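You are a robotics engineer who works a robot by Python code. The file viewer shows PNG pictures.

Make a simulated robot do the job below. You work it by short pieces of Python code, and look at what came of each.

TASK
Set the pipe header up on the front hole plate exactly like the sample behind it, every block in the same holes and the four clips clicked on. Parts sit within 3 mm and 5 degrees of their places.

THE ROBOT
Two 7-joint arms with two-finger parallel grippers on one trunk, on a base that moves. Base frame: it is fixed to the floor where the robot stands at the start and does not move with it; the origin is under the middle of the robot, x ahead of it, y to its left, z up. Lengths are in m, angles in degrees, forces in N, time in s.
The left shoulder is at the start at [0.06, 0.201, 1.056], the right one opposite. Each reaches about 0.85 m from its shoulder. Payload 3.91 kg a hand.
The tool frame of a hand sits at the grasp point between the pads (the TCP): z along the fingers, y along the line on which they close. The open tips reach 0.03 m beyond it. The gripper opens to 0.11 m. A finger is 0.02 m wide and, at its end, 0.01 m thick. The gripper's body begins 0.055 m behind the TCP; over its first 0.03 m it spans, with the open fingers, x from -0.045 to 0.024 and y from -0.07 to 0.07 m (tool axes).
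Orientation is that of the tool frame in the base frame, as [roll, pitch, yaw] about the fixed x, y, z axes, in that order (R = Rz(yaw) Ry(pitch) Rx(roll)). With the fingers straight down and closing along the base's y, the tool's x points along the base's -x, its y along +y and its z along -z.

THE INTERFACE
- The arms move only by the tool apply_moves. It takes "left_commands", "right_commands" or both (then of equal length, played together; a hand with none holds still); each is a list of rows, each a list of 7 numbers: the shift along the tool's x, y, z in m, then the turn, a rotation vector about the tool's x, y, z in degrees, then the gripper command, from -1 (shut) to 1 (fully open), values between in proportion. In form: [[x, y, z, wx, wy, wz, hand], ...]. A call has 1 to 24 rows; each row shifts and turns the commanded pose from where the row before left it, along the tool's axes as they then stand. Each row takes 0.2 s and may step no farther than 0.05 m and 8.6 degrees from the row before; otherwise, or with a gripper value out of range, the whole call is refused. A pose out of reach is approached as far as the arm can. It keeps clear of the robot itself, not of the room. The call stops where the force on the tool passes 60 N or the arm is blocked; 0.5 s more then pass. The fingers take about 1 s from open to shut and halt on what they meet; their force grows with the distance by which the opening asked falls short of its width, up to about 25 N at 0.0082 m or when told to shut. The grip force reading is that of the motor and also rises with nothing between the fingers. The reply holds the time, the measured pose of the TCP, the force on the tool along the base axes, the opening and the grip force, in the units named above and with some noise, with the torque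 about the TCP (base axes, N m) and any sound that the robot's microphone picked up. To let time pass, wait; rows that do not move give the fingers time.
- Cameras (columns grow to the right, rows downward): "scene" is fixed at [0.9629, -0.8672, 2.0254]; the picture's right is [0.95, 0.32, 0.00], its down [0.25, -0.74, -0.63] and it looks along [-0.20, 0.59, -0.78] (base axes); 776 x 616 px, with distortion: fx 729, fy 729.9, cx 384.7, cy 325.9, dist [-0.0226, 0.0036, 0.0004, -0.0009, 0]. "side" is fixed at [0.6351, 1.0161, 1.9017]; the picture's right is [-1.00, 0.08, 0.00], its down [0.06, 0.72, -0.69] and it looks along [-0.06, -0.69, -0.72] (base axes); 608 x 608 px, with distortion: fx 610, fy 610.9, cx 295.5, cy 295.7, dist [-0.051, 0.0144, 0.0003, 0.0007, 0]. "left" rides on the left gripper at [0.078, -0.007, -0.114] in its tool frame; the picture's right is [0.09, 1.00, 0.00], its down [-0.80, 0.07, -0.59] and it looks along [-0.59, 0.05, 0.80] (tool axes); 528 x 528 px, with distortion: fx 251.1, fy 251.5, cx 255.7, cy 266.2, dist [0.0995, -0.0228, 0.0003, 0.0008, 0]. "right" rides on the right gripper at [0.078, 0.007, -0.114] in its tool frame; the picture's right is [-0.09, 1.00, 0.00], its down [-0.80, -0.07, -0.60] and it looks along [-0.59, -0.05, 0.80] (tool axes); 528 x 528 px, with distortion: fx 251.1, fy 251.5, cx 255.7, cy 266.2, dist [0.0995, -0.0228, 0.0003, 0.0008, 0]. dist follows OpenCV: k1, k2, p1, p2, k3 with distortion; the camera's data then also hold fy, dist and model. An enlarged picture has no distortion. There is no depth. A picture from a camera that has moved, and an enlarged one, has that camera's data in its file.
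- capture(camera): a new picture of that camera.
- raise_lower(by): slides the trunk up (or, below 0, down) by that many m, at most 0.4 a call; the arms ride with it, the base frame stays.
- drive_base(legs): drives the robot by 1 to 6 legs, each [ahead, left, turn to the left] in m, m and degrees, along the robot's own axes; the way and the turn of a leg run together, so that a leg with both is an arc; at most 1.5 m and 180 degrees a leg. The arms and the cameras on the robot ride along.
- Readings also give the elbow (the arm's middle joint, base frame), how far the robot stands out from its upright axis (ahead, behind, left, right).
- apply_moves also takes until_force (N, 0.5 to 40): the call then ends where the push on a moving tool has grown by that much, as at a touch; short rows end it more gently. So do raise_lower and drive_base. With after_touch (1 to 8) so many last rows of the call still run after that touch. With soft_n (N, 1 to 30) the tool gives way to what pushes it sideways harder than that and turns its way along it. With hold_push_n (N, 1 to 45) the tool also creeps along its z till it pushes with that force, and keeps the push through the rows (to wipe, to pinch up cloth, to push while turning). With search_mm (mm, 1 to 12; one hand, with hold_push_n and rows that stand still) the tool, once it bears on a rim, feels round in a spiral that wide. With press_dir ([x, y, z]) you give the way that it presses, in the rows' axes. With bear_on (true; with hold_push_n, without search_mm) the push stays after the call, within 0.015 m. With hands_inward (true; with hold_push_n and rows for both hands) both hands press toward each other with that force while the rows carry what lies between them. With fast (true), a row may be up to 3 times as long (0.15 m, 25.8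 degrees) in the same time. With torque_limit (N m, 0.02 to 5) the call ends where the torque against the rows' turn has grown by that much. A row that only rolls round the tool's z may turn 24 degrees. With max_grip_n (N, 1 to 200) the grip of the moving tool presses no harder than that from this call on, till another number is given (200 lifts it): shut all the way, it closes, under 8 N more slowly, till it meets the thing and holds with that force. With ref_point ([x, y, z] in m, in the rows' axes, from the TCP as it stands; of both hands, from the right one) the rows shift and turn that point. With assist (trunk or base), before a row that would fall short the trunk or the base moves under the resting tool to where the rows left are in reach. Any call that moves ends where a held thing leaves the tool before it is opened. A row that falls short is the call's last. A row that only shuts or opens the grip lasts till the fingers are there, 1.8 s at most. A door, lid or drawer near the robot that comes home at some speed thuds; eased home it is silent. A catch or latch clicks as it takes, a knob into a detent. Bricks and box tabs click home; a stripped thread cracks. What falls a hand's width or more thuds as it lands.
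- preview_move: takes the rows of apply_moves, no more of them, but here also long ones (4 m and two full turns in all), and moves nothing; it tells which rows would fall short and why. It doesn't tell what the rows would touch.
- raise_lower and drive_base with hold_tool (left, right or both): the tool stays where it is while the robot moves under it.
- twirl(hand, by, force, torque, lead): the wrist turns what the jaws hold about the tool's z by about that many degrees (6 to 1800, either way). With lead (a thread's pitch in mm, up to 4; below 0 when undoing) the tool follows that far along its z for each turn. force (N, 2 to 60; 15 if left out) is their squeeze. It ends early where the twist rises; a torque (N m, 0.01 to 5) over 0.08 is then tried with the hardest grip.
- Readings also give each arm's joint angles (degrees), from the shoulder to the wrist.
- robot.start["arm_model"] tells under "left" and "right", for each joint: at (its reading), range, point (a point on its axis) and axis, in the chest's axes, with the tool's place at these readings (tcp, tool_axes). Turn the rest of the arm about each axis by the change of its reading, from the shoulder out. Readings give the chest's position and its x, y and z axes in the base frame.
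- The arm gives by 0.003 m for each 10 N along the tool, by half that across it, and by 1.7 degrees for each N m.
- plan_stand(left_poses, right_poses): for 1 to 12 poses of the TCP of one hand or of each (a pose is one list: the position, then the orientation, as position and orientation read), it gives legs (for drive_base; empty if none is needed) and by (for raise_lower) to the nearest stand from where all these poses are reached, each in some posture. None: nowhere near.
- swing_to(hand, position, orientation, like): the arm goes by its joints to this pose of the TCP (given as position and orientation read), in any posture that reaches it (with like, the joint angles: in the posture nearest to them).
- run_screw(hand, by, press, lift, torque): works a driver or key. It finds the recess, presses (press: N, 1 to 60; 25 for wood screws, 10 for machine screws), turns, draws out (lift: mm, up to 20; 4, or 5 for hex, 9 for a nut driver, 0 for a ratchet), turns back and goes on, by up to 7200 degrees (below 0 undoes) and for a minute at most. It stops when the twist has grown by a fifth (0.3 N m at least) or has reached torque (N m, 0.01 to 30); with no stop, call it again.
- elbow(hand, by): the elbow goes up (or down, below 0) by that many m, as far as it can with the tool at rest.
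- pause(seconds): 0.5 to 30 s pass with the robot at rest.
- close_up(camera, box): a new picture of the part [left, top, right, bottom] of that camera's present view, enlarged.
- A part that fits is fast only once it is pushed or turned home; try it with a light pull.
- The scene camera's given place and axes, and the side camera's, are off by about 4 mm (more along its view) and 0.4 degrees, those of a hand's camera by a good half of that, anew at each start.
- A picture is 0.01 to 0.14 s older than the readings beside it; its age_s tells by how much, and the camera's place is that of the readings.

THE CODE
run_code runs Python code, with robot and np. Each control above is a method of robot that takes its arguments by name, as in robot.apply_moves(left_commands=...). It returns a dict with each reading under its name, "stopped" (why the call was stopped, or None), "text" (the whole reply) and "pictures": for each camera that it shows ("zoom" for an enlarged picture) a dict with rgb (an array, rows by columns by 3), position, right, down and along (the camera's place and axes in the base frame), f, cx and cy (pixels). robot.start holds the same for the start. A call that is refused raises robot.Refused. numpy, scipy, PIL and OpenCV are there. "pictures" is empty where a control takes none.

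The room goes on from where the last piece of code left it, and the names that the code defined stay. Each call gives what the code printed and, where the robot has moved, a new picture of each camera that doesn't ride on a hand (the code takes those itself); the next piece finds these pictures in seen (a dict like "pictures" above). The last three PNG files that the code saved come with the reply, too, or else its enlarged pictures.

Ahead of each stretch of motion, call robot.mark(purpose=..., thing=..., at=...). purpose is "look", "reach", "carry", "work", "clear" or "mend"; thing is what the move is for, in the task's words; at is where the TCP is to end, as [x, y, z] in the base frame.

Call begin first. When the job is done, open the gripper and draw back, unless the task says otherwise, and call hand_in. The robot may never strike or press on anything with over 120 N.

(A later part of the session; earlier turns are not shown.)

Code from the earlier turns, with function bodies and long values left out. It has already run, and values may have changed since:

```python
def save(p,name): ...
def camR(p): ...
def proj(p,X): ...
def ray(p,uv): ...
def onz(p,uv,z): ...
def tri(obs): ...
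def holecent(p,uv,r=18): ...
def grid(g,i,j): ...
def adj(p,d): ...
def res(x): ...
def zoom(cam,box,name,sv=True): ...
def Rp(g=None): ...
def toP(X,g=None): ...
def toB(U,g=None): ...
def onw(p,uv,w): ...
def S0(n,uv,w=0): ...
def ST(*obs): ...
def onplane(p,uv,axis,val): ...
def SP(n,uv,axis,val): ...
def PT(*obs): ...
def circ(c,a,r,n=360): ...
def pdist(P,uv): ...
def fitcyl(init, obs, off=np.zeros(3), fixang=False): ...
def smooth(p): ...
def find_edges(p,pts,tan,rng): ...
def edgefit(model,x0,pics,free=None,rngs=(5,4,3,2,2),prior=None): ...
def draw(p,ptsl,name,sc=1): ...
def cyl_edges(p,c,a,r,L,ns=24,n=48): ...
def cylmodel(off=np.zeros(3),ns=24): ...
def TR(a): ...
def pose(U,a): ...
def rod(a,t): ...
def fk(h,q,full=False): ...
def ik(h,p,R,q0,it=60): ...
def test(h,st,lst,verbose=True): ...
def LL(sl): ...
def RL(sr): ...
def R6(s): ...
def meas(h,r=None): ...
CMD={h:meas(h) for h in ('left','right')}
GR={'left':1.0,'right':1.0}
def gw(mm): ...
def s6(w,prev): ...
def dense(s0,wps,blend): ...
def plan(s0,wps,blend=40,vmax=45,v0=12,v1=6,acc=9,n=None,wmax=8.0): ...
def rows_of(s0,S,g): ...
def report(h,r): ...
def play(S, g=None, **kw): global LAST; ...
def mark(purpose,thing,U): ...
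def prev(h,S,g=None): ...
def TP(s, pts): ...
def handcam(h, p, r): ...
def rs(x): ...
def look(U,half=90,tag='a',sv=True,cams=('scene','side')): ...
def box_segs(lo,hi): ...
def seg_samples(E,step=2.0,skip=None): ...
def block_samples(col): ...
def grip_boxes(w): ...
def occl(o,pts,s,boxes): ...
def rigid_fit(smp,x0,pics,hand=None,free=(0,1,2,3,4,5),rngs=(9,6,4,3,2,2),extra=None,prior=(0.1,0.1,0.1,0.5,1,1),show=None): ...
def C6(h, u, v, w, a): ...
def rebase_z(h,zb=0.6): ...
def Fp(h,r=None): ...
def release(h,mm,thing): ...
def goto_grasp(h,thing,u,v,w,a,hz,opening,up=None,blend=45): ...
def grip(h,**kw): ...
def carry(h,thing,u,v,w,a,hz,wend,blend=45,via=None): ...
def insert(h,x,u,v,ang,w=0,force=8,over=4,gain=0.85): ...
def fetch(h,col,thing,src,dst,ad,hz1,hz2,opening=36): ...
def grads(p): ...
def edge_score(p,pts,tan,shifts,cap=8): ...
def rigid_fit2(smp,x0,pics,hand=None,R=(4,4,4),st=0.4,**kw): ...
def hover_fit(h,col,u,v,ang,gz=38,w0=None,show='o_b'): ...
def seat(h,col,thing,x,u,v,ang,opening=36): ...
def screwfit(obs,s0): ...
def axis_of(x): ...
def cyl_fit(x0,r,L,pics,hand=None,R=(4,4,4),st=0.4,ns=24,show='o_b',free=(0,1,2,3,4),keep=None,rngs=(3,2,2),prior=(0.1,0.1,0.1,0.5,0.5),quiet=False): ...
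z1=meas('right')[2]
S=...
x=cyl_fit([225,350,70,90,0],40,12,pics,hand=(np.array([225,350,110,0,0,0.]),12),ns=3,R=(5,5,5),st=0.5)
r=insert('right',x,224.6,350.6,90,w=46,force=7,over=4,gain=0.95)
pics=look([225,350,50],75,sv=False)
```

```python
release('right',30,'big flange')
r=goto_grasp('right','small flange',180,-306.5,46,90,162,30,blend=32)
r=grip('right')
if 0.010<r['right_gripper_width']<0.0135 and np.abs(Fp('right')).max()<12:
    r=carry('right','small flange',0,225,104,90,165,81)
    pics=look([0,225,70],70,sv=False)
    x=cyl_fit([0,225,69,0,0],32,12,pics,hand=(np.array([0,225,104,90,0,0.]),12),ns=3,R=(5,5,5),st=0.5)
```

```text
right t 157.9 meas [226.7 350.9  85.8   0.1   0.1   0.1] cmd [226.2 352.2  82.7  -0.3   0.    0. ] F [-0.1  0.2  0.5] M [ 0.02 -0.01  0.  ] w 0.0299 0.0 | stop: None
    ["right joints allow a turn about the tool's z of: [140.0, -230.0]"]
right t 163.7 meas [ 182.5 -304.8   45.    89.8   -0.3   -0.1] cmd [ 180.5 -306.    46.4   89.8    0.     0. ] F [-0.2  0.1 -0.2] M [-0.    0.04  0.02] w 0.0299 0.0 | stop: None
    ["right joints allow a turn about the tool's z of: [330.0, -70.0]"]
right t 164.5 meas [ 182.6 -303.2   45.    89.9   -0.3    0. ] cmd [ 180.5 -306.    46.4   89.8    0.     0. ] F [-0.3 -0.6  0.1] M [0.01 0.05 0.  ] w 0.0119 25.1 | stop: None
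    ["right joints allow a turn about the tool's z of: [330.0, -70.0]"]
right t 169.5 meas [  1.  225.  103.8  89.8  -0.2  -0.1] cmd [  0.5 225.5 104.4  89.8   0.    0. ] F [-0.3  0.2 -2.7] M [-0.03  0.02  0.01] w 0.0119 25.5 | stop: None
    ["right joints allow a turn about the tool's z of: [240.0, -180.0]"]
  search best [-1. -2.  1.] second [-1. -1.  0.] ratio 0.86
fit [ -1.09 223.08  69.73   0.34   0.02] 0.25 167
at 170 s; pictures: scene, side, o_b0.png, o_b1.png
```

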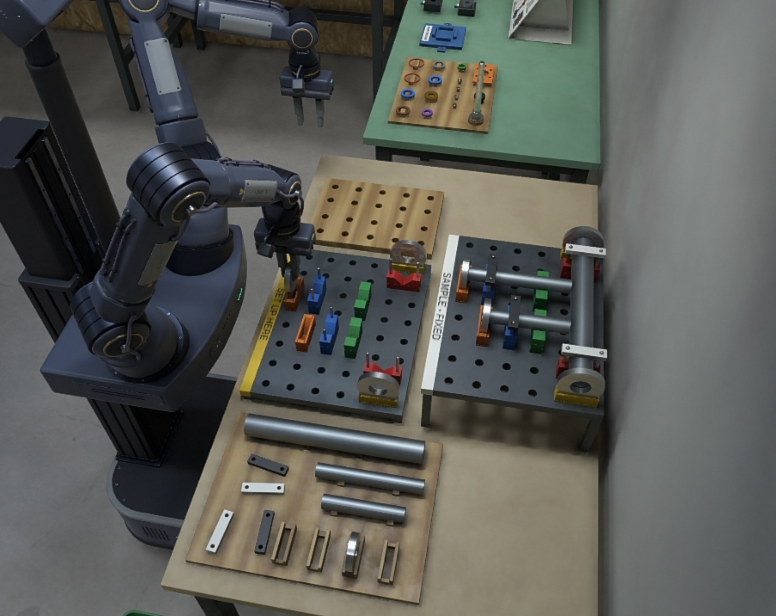

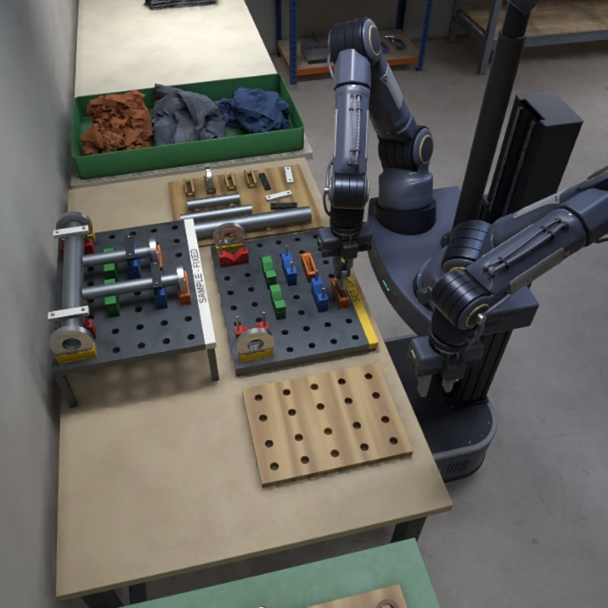

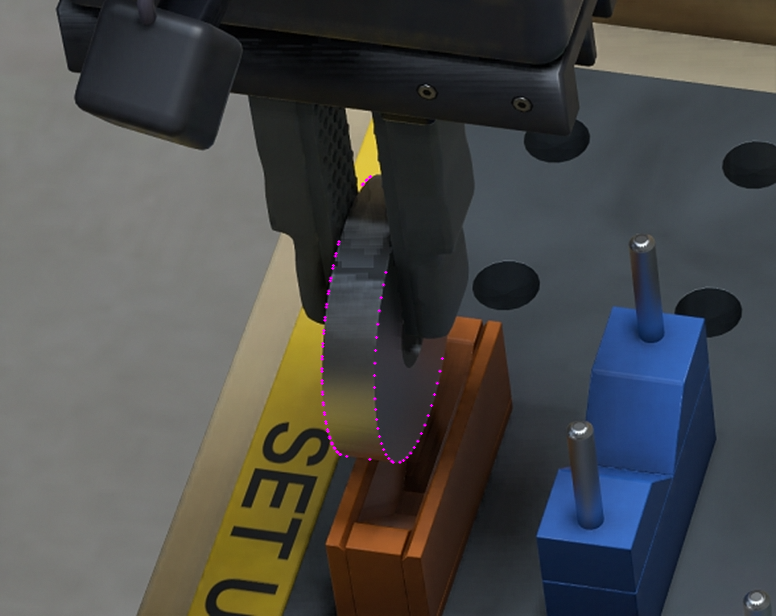

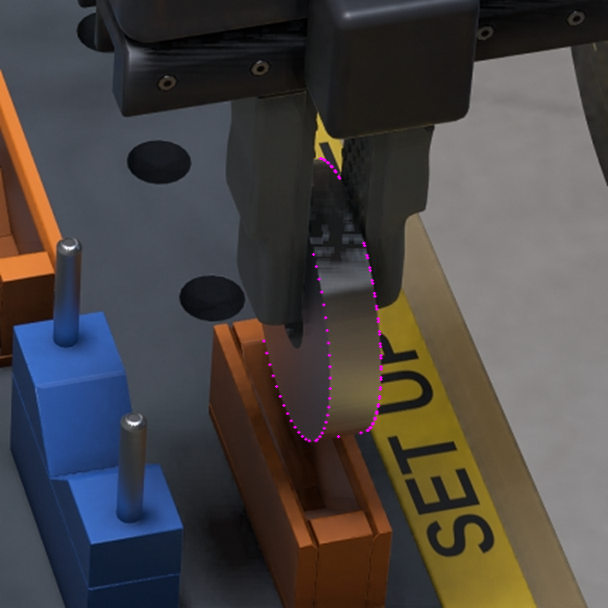

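```python
r=insert('right',x,-0.2,224.9,0,w=46,force=7,over=4,gain=0.9)
pics=look([0,225,50],70,sv=False)
y=cyl_fit([0,225,46,0,0],32,12,pics,hand=(np.array([0,225,81,90,0,0.]),12),ns=3,keep=lambda p,P:P[:,2]>33,show='o_c')
```

```text
right t 171.5 meas [  1.9 226.8  80.3  89.9  -0.3  -0.1] cmd [  1.3 227.1  76.7  89.5   0.    0. ] F [-0.3  0.2 -1.1] M [ 0.03 -0.05 -0.02] w 0.0119 25.2 | stop: stopped in row 6 (right hand): the force on the tool changed by as much as was asked; the commanded pose now lies on the row's line, as far along as the tool got
    ["right joints allow a turn about the tool's z of: [240.0, -180.0]", "stopped in row 6 (right hand): the force on the tool changed by as much as was asked; the commanded pose now lies on the row's line, as far along as the tool got"]
  search best [-0.   0.4 -0. ] second [-0.4  0.8 -1.2] ratio 0.97
fit [ -0.13 224.9   45.55   0.5    0.07] 0.25 131
at 171 s; pictures: scene, side, o_c0.png, o_c1.png
```

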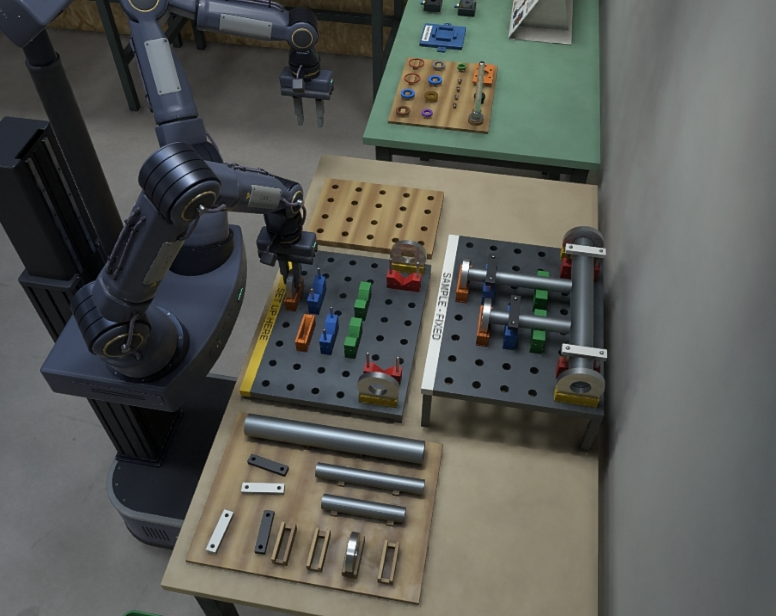

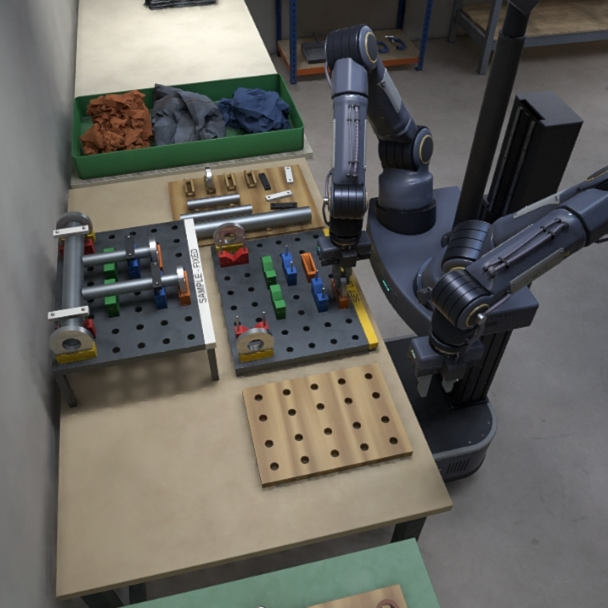

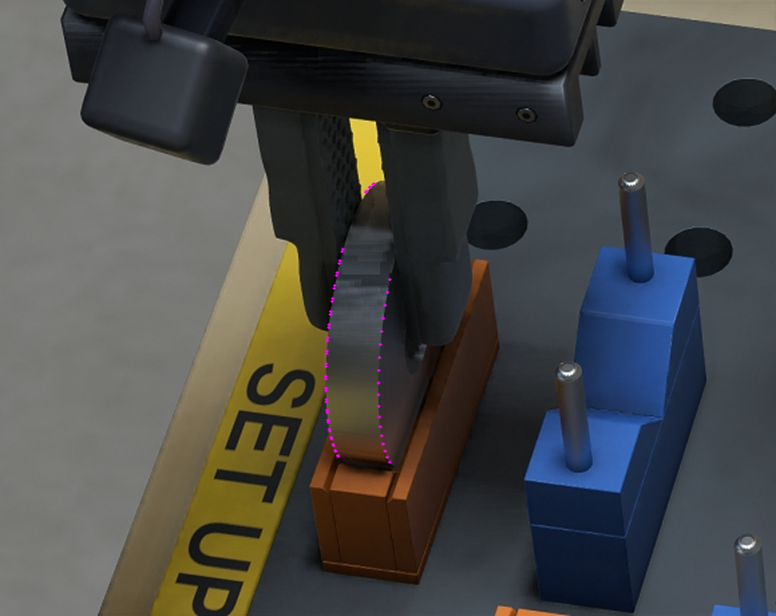

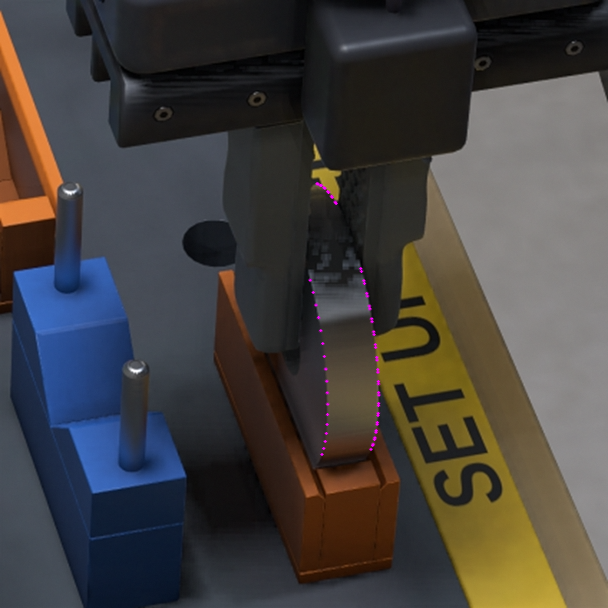

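```python
z1=meas('right')[2]; release('right',30,'small flange'); CMD['right'][2]=(z1+meas('right')[2])/2+0.4
r=goto_grasp('right','small flange',240,-306.5,46,90,158,30,blend=35)
r=grip('right')
if 0.010<r['right_gripper_width']<0.0135 and np.abs(Fp('right')).max()<12:
    r=carry('right','small flange',50.5,126,103,90,165,81)
    pics=look([50,125,70],70,sv=False)
    x=cyl_fit([50,125,68,0,0],32,12,pics,hand=(np.array([50,125,103,90,0,0.]),12),ns=3,R=(5,5,5),st=0.5)
```

```text
right t 172.3 meas [  1.9 227.   80.1  89.8  -0.2  -0. ] cmd [  1.3 227.1  79.7  89.5   0.    0. ] F [ 0.5  0.3 -0.8] M [-0.01  0.01  0.  ] w 0.0301 0.1 | stop: None
    ["right joints allow a turn about the tool's z of: [240.0, -180.0]"]
right t 177.7 meas [ 241.5 -307.3   45.7   89.9   -0.3    0. ] cmd [ 240.5 -306.    46.4   89.8    0.     0. ] F [ 0.2 -0.2  0. ] M [-0.01  0.03 -0.03] w 0.0301 0.1 | stop: None
    ["right joints allow a turn about the tool's z of: [320.0, -70.0]"]
right t 178.6 meas [ 241.6 -307.5   46.    89.9   -0.3    0. ] cmd [ 240.5 -306.    46.4   89.8    0.     0. ] F [ 1.3  0.  -0.1] M [-0.01 -0.03  0.  ] w 0.012 25.3 | stop: None
    ["right joints allow a turn about the tool's z of: [320.0, -70.0]"]
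right t 183.2 meas [ 51.7 125.3 103.5  90.    0.    0. ] cmd [ 51.  126.5 103.4  89.8   0.    0. ] F [-0.7  1.  -2.8] M [-0.03 -0.05 -0.02] w 0.0121 24.3 | stop: None
    ["right joints allow a turn about the tool's z of: [290.0, -170.0]"]
  search best [0.  1.5 0. ] second [0.  2.5 1. ] ratio 0.83
fit [ 50.05 126.32  68.13   0.35  -0.03] 0.23 165
at 183 s; pictures: scene, side, o_b0.png, o_b1.png
```

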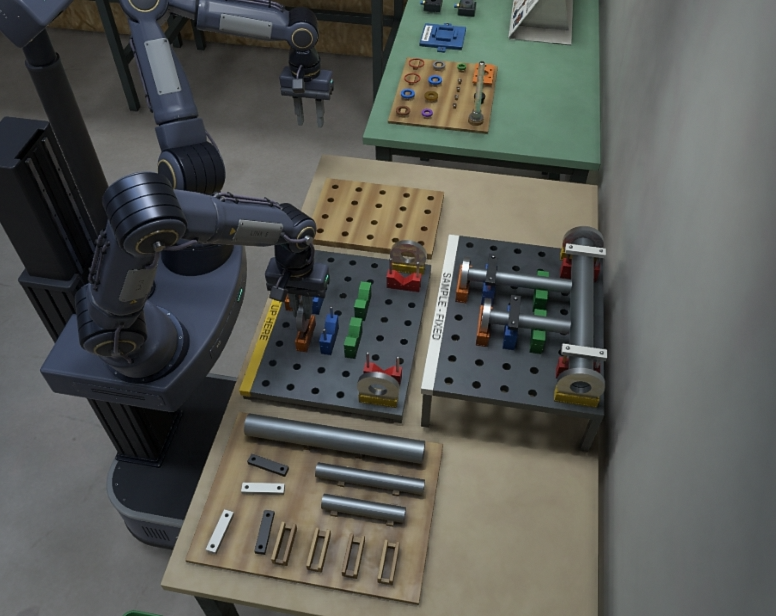

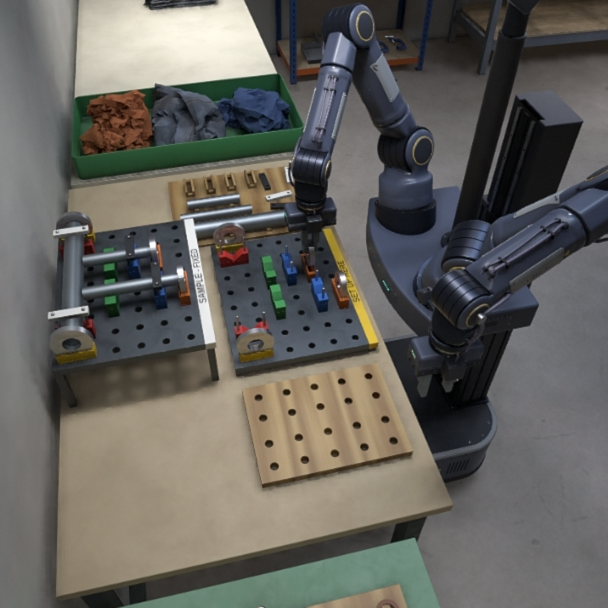

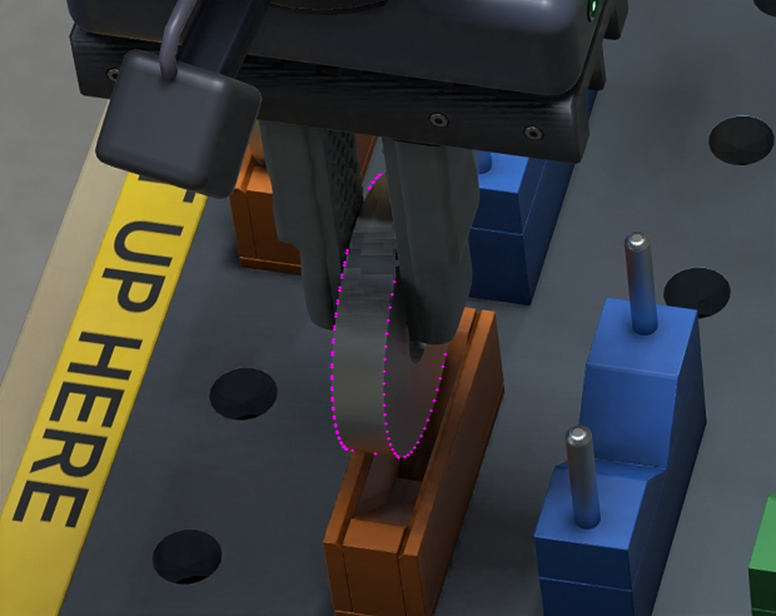

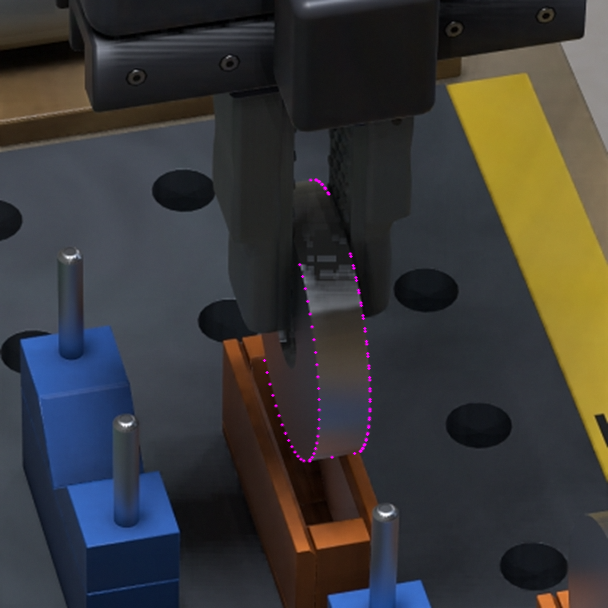

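```python
r=insert('right',x,49.9,125.0,0,w=46,force=7,over=4,gain=0.9)
pics=look([50,125,50],70,sv=False)
y=cyl_fit([50,125,46,0,0],32,12,pics,hand=(np.array([50,125,81,90,0,0.]),12),ns=3,keep=lambda p,P:P[:,2]>33,show='o_c')
if abs(y[2]-45.8)<1 and abs(y[0]-50)<1.2:
    z1=meas('right')[2]; st=r['stopped']; release('right',30,'small flange')
    if st: CMD['right'][2]=(z1+meas('right')[2])/2+0.4
    r=goto_grasp('right','main pipe',160,-96,16,0,160,56,blend=35)
    look([160,-96,10],90)
    print(r['right_joint angles'])
```

```text
right t 185.2 meas [ 52.4 124.6  80.7  89.5  -0.1   0.1] cmd [ 50.9 125.3  77.3  89.5   0.    0. ] F [-0.5  0.7 -1.1] M [0.02 0.03 0.04] w 0.0121 24.4 | stop: stopped in row 6 (right hand): the force on the tool changed by as much as was asked; the commanded pose now lies on the row's line, as far along as the tool got
    ["right joints allow a turn about the tool's z of: [290.0, -170.0]", "stopped in row 6 (right hand): the force on the tool changed by as much as was asked; the commanded pose now lies on the row's line, as far along as the tool got"]
  search best [ 0.4 -0.  -0.4] second [-0.   0.4 -1.6] ratio 0.89
fit [ 50.31 125.44  45.    -0.22   0.21] 0.23 119
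right t 185.9 meas [ 52.4 125.   80.6  89.5   0.    0.2] cmd [ 50.9 125.3  80.1  89.5   0.    0. ] F [0.6 1.4 0.2] M [-0.01  0.01  0.04] w 0.0298 0.1 | stop: None
    ["right joints allow a turn about the tool's z of: [290.0, -170.0]"]
right t 190.1 meas [161.8 -97.4  13.1  -0.1   0.   -0. ] cmd [160.5 -95.5  16.4  -0.2   0.    0. ] F [-0.2  0.4 -0.5] M [-0.03 -0.01 -0.01] w 0.0559 0.0 | stop: None
    ["right joints allow a turn about the tool's z of: [230.0, -210.0]"]
[-3.0, 37.5, -11.7, 104.2, -20.9, 38.4, 10.1]
at 190 s; pictures: scene, side, o_c1.png, s_a.png, d_a.png
```

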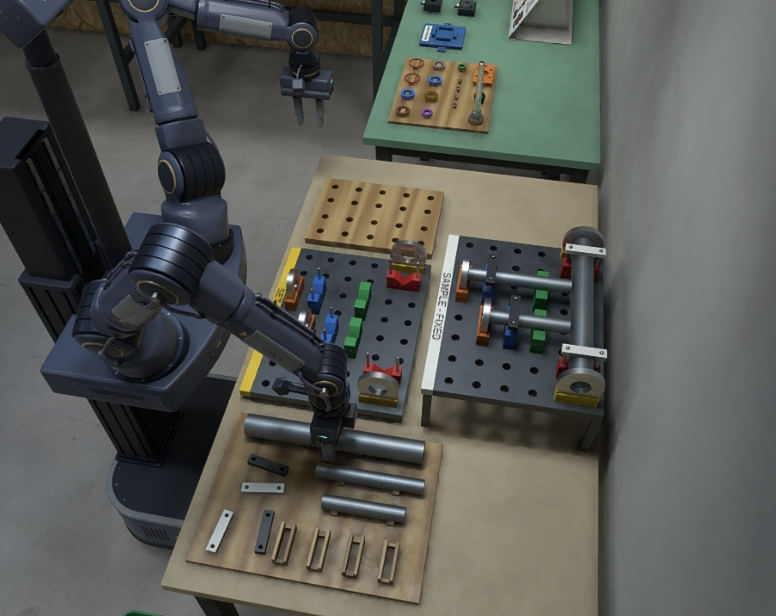

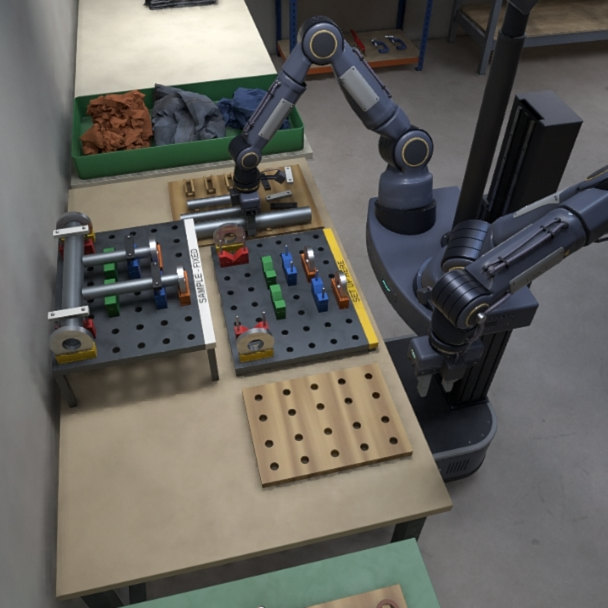

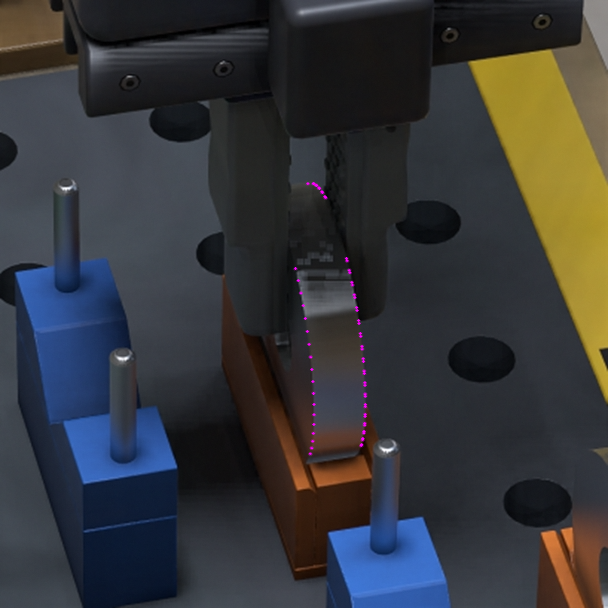

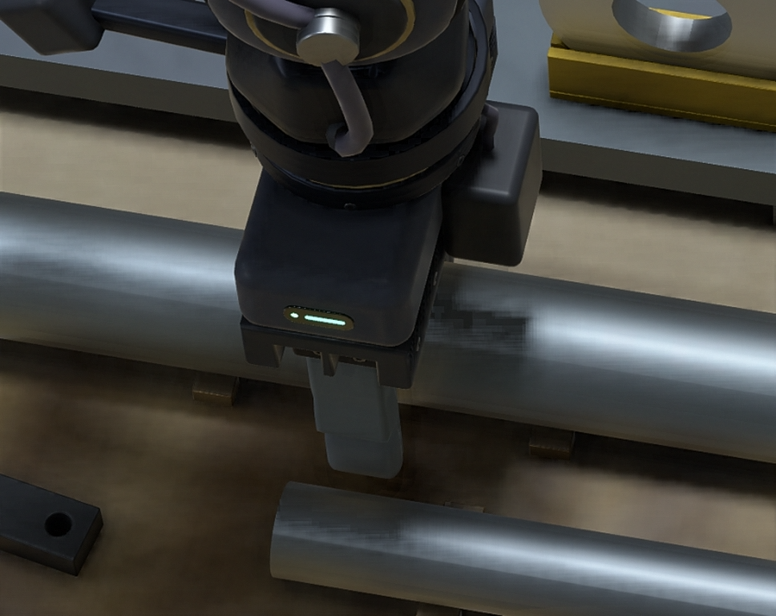

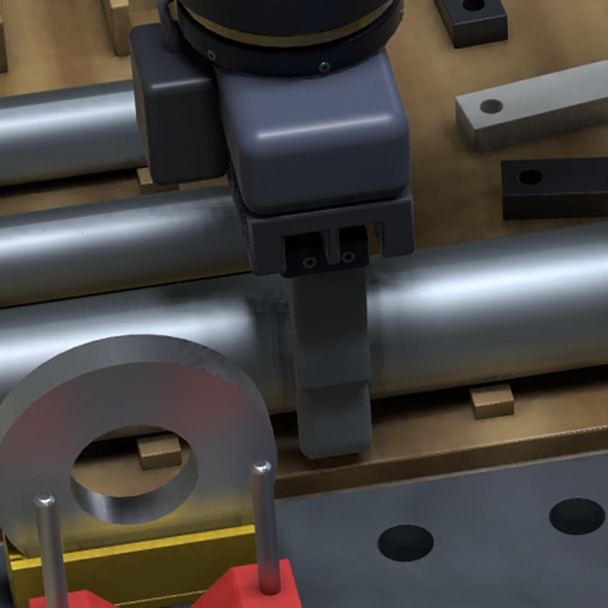

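```python
r=grip('right')
FP={}
for k,x0,rr,zk in [('FR',[225,0.5,46,90,0],40,26),('FL',[225,350.5,46,90,0],40,26),('Fl',[0,225,46,0,0],32,33),('Fs',[50,125,46,0,0],32,33)]:
    pics=look(x0[:3],60,sv=False); print(k)
    FP[k]=cyl_fit(x0,rr,12,pics,ns=3,R=(2.4,2.4,1.2),keep=lambda p,P:P[:,2]>zk,show=None)
c=CMD['right']; t=C6('right',225,175.7,116+13,90)
S=plan(c,[[c[0],c[1],150],[150,60,150,45],[215,165,150,88],t[:2]+[142]+t[3:],t],blend=[40,60,12,6],v0=5,v1=4,acc=6,vmax=35,wmax=6.5); print(len(S)); print(np.round(S[:,:4]))
prev('right',S)
```

```text
right t 191.5 meas [162.1 -94.4  15.3  -0.    0.1   0.3] cmd [160.5 -95.5  16.4  -0.2   0.    0. ] F [-1.2  3.4  1.3] M [ 0.   -0.06 -0.02] w 0.0416 25.0 | stop: None
    ["right joints allow a turn about the tool's z of: [230.0, -210.0]"]
FR
  search best [ 0.4 -0.4 -0.4] second [ 0.4 -1.2  0.8] ratio 0.66
fit [225.29   0.39  45.56  89.95   0.13] 0.24 216
FL
  search best [ 0.4  0.4 -0.4] second [ 0.8 -1.2  0.8] ratio 0.64
fit [225.38 350.83  45.49  90.33   0.05] 0.25 226
Fl
  search best [-0.   0.4 -0.4] second [-0.4 -0.8 -1.2] ratio 0.84
fit [ -0.05 225.33  45.51   0.08   0.11] 0.49 197
Fs
  search best [ 0.4  0.8 -0.4] second [-0.  -0.4 -1.2] ratio 0.96
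fit [ 50.28 125.75  45.55  -0.6   -0.18] 0.29 144
22
[[160. -96.  24.  -0.]
 [160. -96.  38.  -0.]
 [160. -96.  58.  -0.]
 [160. -96.  84.  -0.]
 [160. -95. 116.  -0.]
 [159. -80. 144.   4.]
 [158. -58. 150.  11.]
 [156. -36. 150.  17.]
 [155. -14. 150.  24.]
 [154.   9. 150.  30.]
 [154.  30. 150.  37.]
 [157.  49. 150.  43.]
 [162.  68. 150.  49.]
 [168.  86. 150.  56.]
 [177. 102. 150.  62.]
 [186. 118. 150.  69.]
 [196. 134. 150.  75.]
 [204. 148. 150.  81.]
 [212. 159. 150.  86.]
 [220. 171. 146.  89.]
 [225. 176. 136.  90.]
 [226. 176. 129.  90.]]
every row is in reach
at 192 s; pictures: scene, side, 257_zoom.png, 258_zoom.png, 259_zoom.png
```

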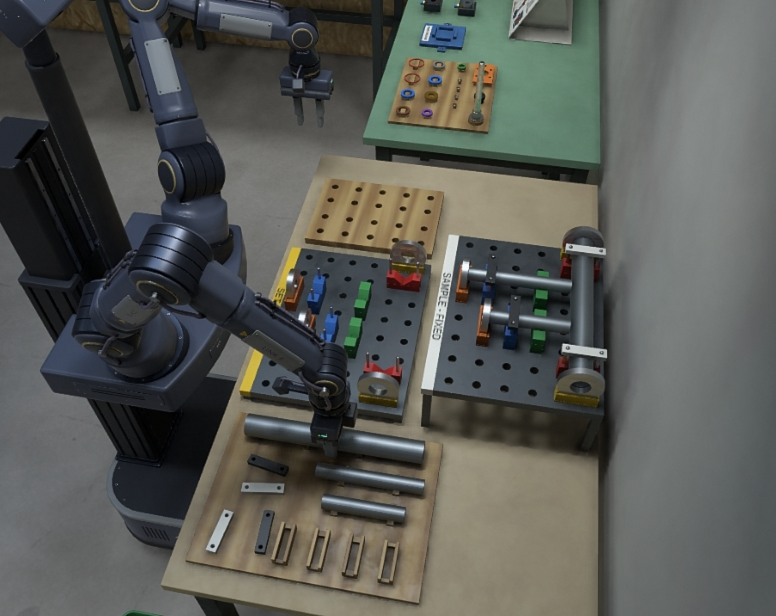

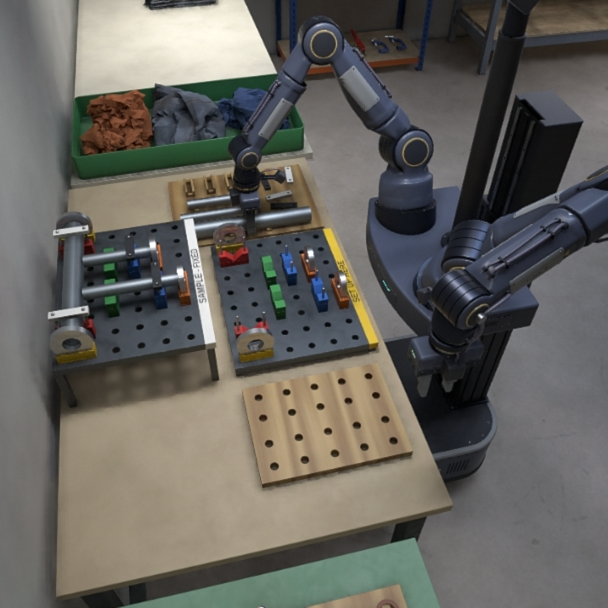

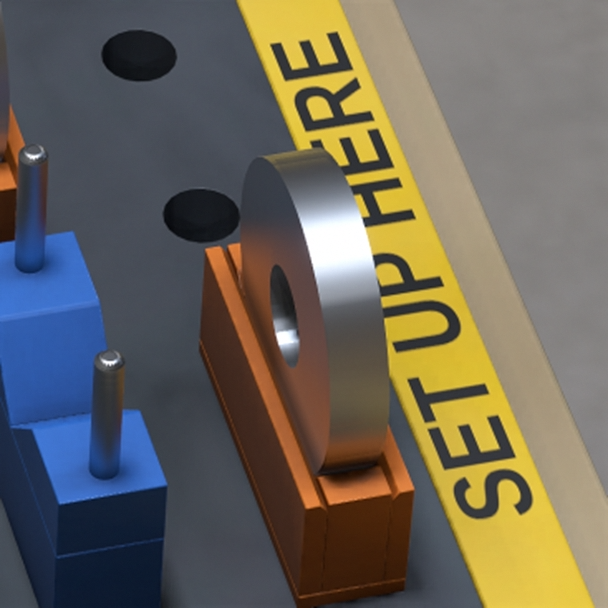

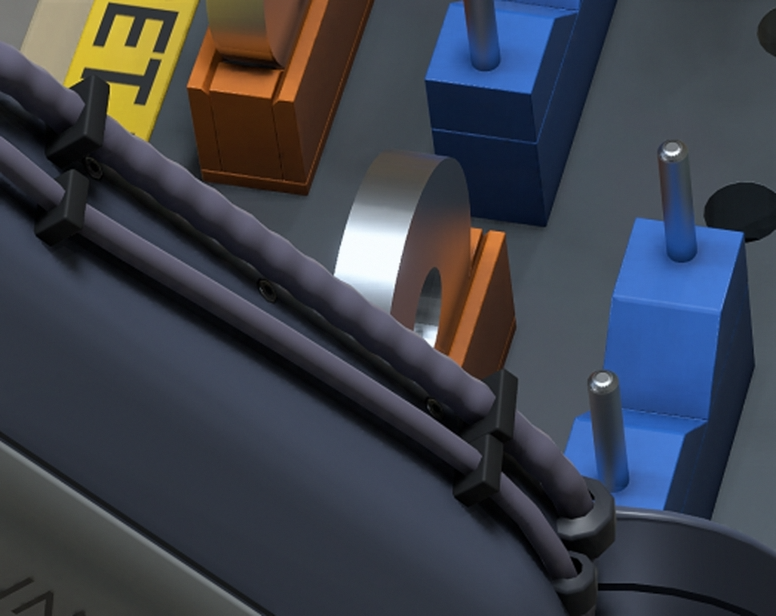

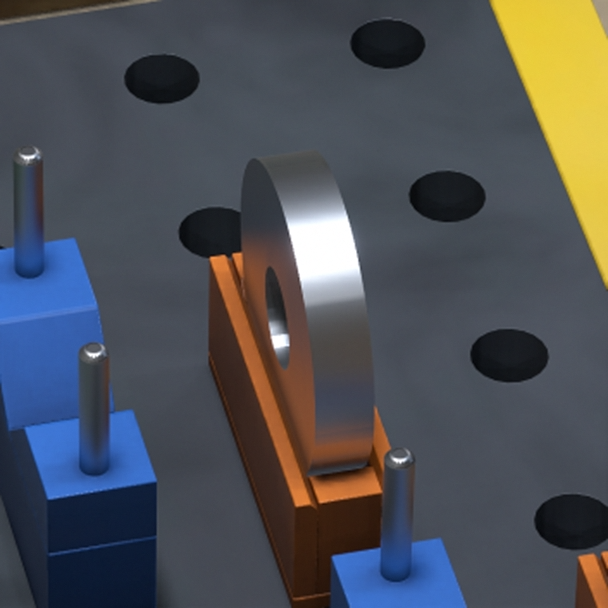

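```python
t=C6('right',225,175.6,133,90)
S=plan(c,[[c[0],c[1],165],[138,10,165,30],[218,166,165,88],t[:2]+[150]+t[3:],t],blend=[45,50,12,8],v0=5,v1=3,acc=6,vmax=36,wmax=6.8); print(len(S))
print(np.round(np.c_[S[:,:4],S[:,0]+167.5*np.cos(np.radians(S[:,3])),S[:,1]+167.5*np.sin(np.radians(S[:,3]))]))
mark('carry','main pipe',[225,175.6,61]); r=play({'right':S})
def pipe_pics(x0,L,half=55):
    a=axis_of(x0); out=[]
    for k in (-1,1): out+=look(np.array(x0[:3])+k*a*(L/2-25),half,tag='e%d'%k,sv=False)
    return out
pics=pipe_pics([225,175.6,116,90,0],335)
x=cyl_fit([225,175.6,116,90,0],21,335,pics,hand=(np.array([225,175.6,131,90,0,0.]),42),ns=60,R=(5,5,5),st=0.5,rngs=(5,4,3,2,2))
```

```text
23
[[160. -96.  24.  -0. 328. -96.]
 [160. -96.  37.  -0. 328. -96.]
 [160. -96.  56.  -0. 328. -96.]
 [160. -96.  80.  -0. 328. -96.]
 [160. -96. 109.  -0. 328. -96.]
 [160. -92. 143.   1. 327. -89.]
 [155. -70. 162.   7. 321. -50.]
 [150. -48. 165.  14. 313.  -8.]
 [146. -25. 165.  20. 304.  32.]
 [145.  -4. 165.  27. 295.  71.]
 [147.  16. 165.  33. 288. 108.]
 [153.  35. 165.  40. 282. 142.]
 [160.  53. 165.  46. 276. 174.]
 [169.  71. 165.  53. 271. 204.]
 [178.  88. 165.  59. 264. 232.]
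 [187. 106. 165.  66. 256. 258.]
 [196. 123. 165.  72. 248. 283.]
 [205. 140. 165.  78. 239. 304.]
 [212. 154. 165.  84. 231. 321.]
 [219. 166. 162.  88. 225. 334.]
 [225. 175. 150.  90. 226. 342.]
 [226. 176. 139.  90. 226. 344.]
 [226. 176. 133.  90. 226. 344.]]
right t 196.7 meas [227.3 174.5 133.1  89.8  -0.1   0.3] cmd [225.5 176.1 133.4  89.8   0.    0. ] F [ -0.4   0.1 -10.3] M [-0.01  0.01 -0.02] w 0.0412 23.6 | stop: None
    ["right joints allow a turn about the tool's z of: [270.0, -140.0]"]
  search best [ 0.5 -1.5 -0.5] second [-0.5 -0.5 -2. ] ratio 0.93
fit [224.99 174.8  115.28  89.74   0.36] 0.24 170
at 197 s; pictures: scene, side, o_b0.png, o_b1.png
```

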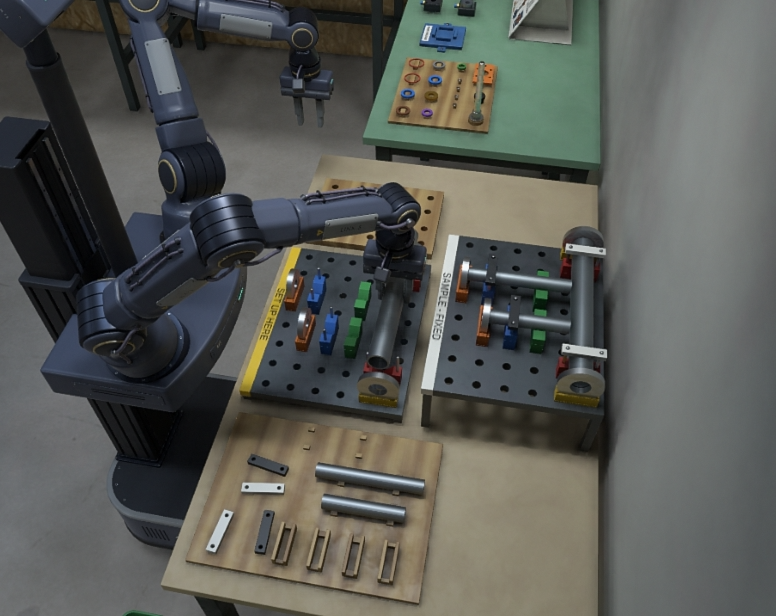

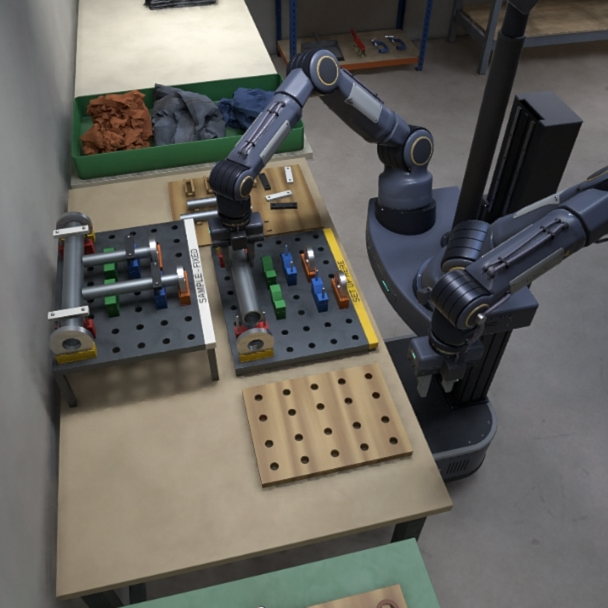

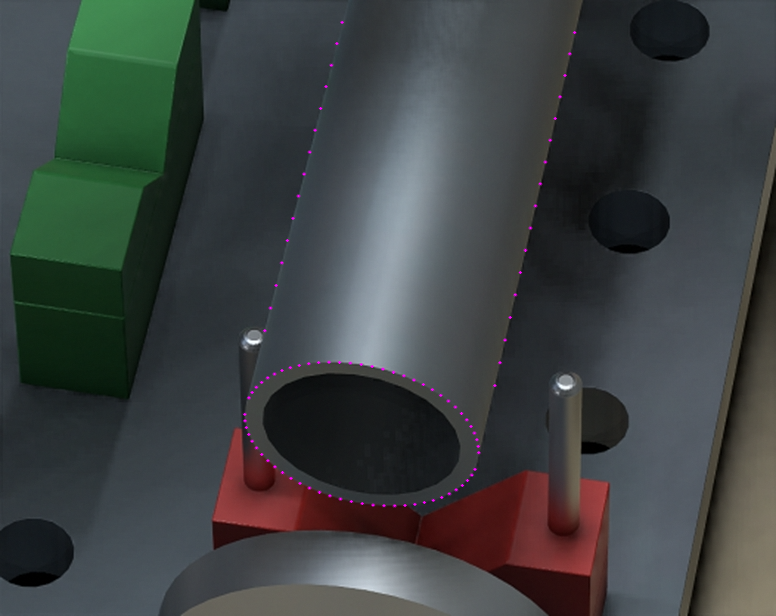

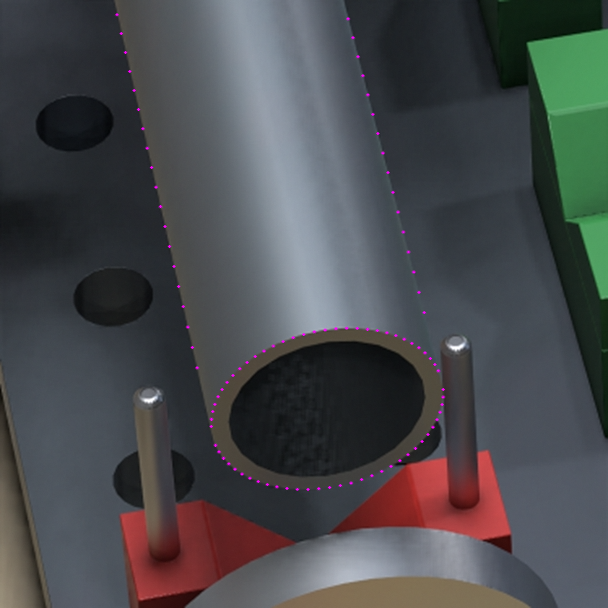

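```python
c=CMD['right'].copy(); c[0]+=-0.35; c[1]+=1.0; c[3]+=0.2
r=play({'right':[c+[0,0,-d,0,0,0] for d in (2,5,9,13,17,20)]},until_force=4)
pics=pipe_pics([225,175.6,96,90,0],335)
x=cyl_fit([225,175.6,95.5,90,0.2],21,335,pics,hand=(np.array([225,175.6,111,90,0,0.]),42),ns=60,R=(3,3,3),st=0.5,rngs=(4,3,2,2))
```

```text
right t 198.4 meas [227.6 175.5 112.   90.2  -0.2   0.3] cmd [225.2 177.1 113.4  90.    0.    0. ] F [ 0.8  0.2 -9.5] M [-0.   -0.01 -0.01] w 0.0412 23.6 | stop: None
    ["right joints allow a turn about the tool's z of: [270.0, -140.0]"]
  search best [-1. -1. -3.] second [-0.5  0.5 -1.5] ratio 0.99
fit [224.53 174.57  92.68  90.17   0.13] 0.06 122
at 198 s; pictures: scene, side, o_b0.png, o_b1.png
```

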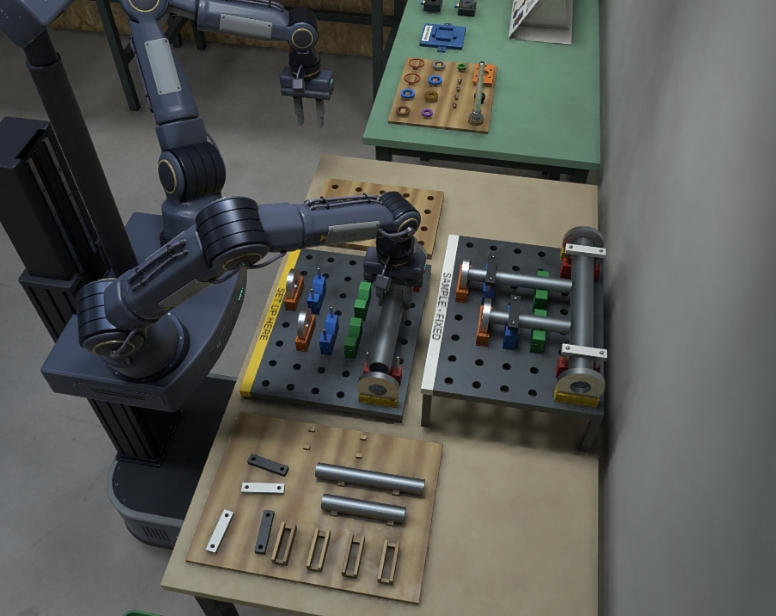

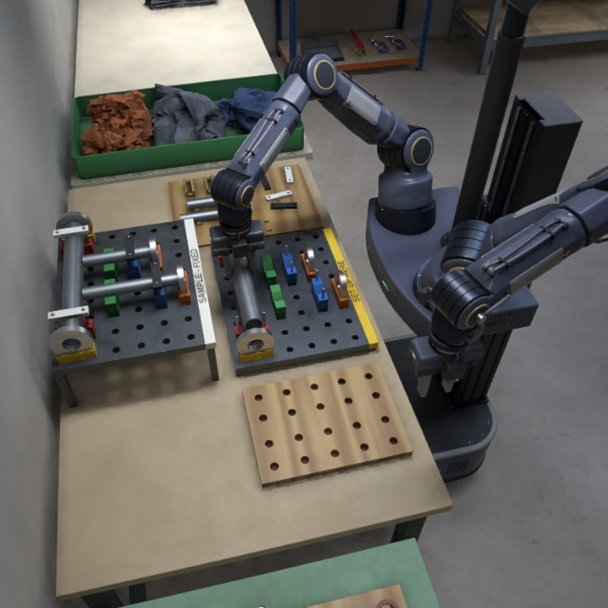

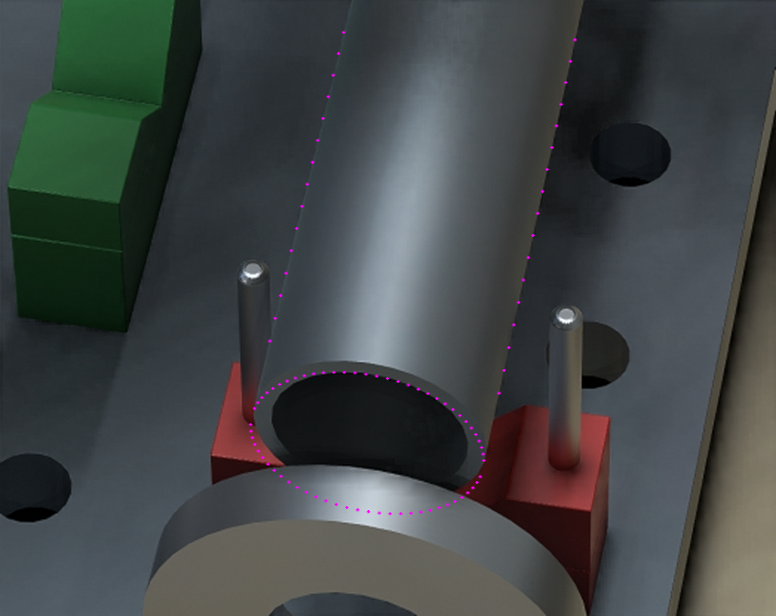

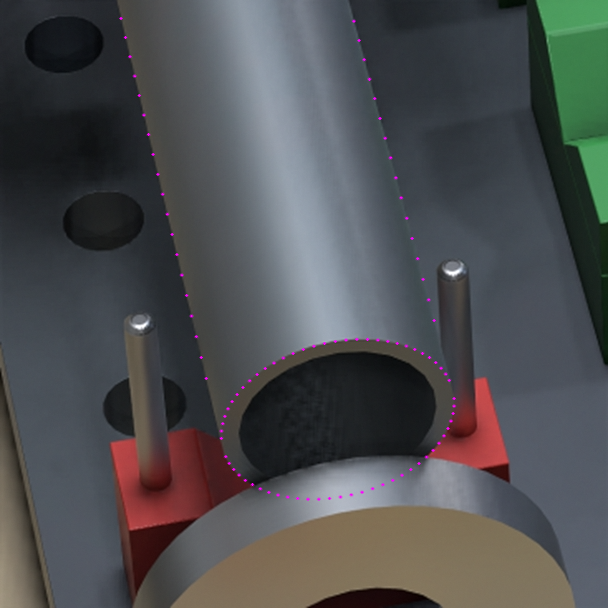

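```python
x=cyl_fit([224.5,176.1,94,90,0.2],21,335,pics,hand=(np.array([225,175.6,111,90,0,0.]),42),ns=60,R=(0.5,0.5,0.5),st=0.5,rngs=(3,2,2),keep=lambda p,P:P[:,2]>88,show=None,quiet=True) if False else None
c=CMD['right'].copy(); c[1]-=0.4
r=play({'right':[c+[0,0,-d,0,0,0] for d in (5,10,15,20,25,30,35,40,44,47,50,53)]},until_force=10)
if r['stopped']: rebase_z('right',-0.4)
look([225,30,50],60,'e1',cams=('scene',)); look([225,320,50],60,'e2',cams=('side',))
```

```text
right t 201.1 meas [226.4 176.4  62.6  90.    0.    0.2] cmd [225.2 176.7  60.4  90.    0.    0. ] F [-0.9  0.1  0.4] M [-0.1   0.07 -0.08] w 0.0412 23.5 | stop: None
    ["right joints allow a turn about the tool's z of: [270.0, -140.0]"]
at 201 s; pictures: scene, side, s_e1.png, d_e2.png
```

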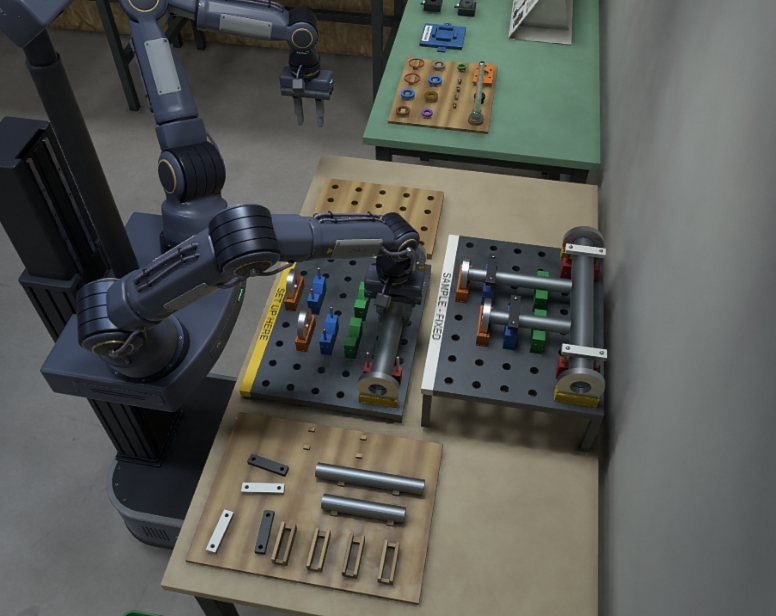

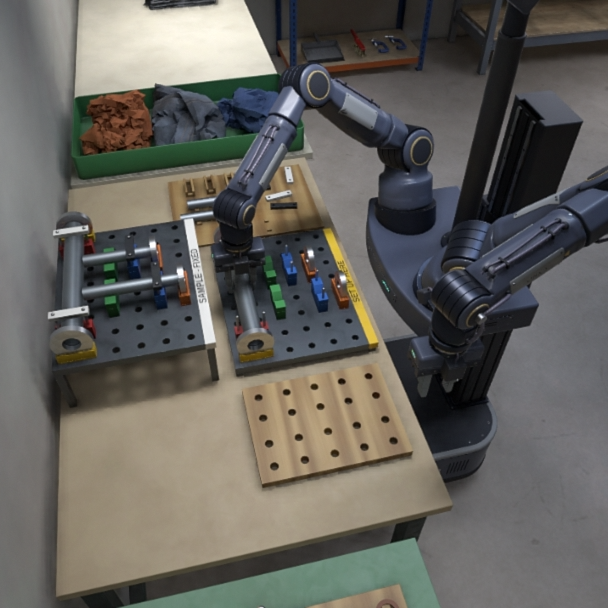

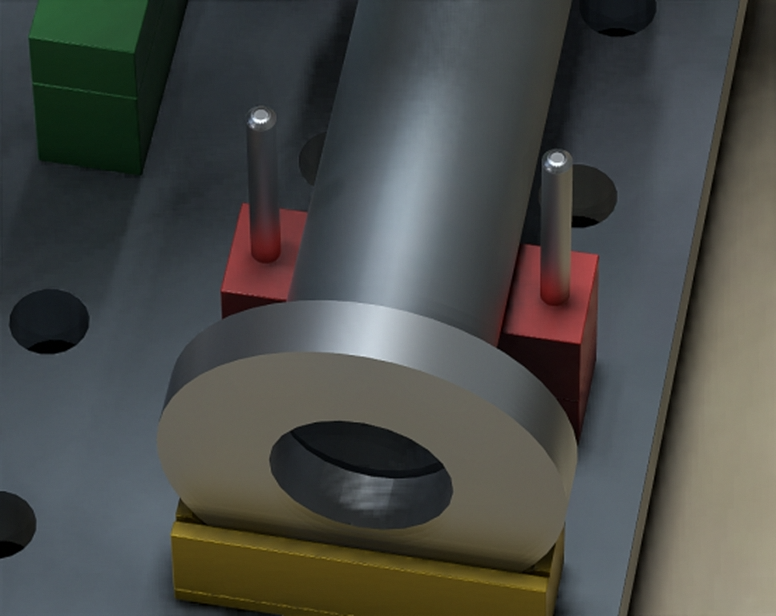

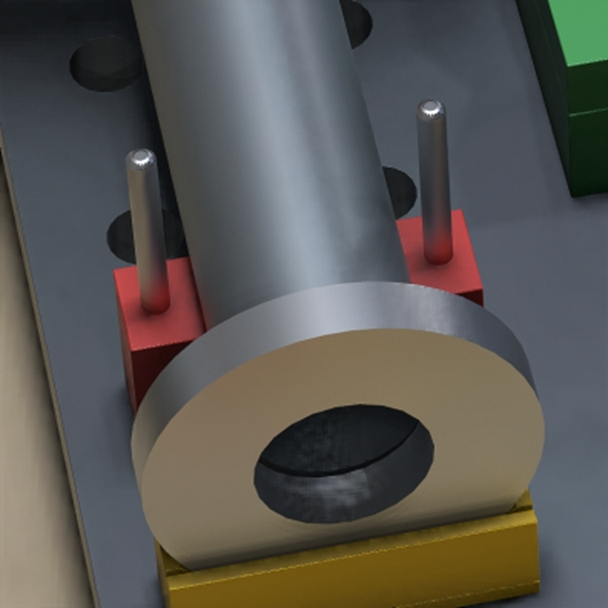

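```python
def goto_grasp(h,thing,u,v,w,a,hz,opening,blend=45,soft=True):
    c=CMD[h]; t=C6(h,u,v,w,a); ta=list(t); ta[2]+=4
    S=plan(c,[[c[0],c[1],hz],t[:2]+[hz]+t[3:],ta],blend=blend,v0=10,v1=4,acc=8)
    S=np.vstack([S,np.array(t)+[0,0,1.3,0,0,0],t])
    g=[GR[h] if (k<4) else gw(opening) for k in range(len(S))]
    mark('reach',thing,[u,v,w]); return play({h:S},{h:g})
release('right',56,'main pipe')
r=goto_grasp('right','long branch pipe',240,-161,14.5,0,155,42,blend=35)
look([240,-161,5],80)
```

```text
right t 202.9 meas [226.2 176.5  62.9  90.    0.1   0.4] cmd [225.2 176.7  60.4  90.    0.    0. ] F [ 1.1 -0.2  0. ] M [-0.02 -0.02  0.01] w 0.0565 0.0 | stop: None
    ["right joints allow a turn about the tool's z of: [270.0, -140.0]"]
right t 207.7 meas [ 241.7 -161.6   12.4   -0.2    0.1   -0.1] cmd [ 240.5 -160.5   14.9   -0.2    0.     0. ] F [ 0.9  0.1 -0.1] M [-0.03 -0.04  0.  ] w 0.0423 0.2 | stop: None
    ["right joints allow a turn about the tool's z of: [220.0, -190.0]"]
at 208 s; pictures: scene, side, s_a.png, d_a.png
```

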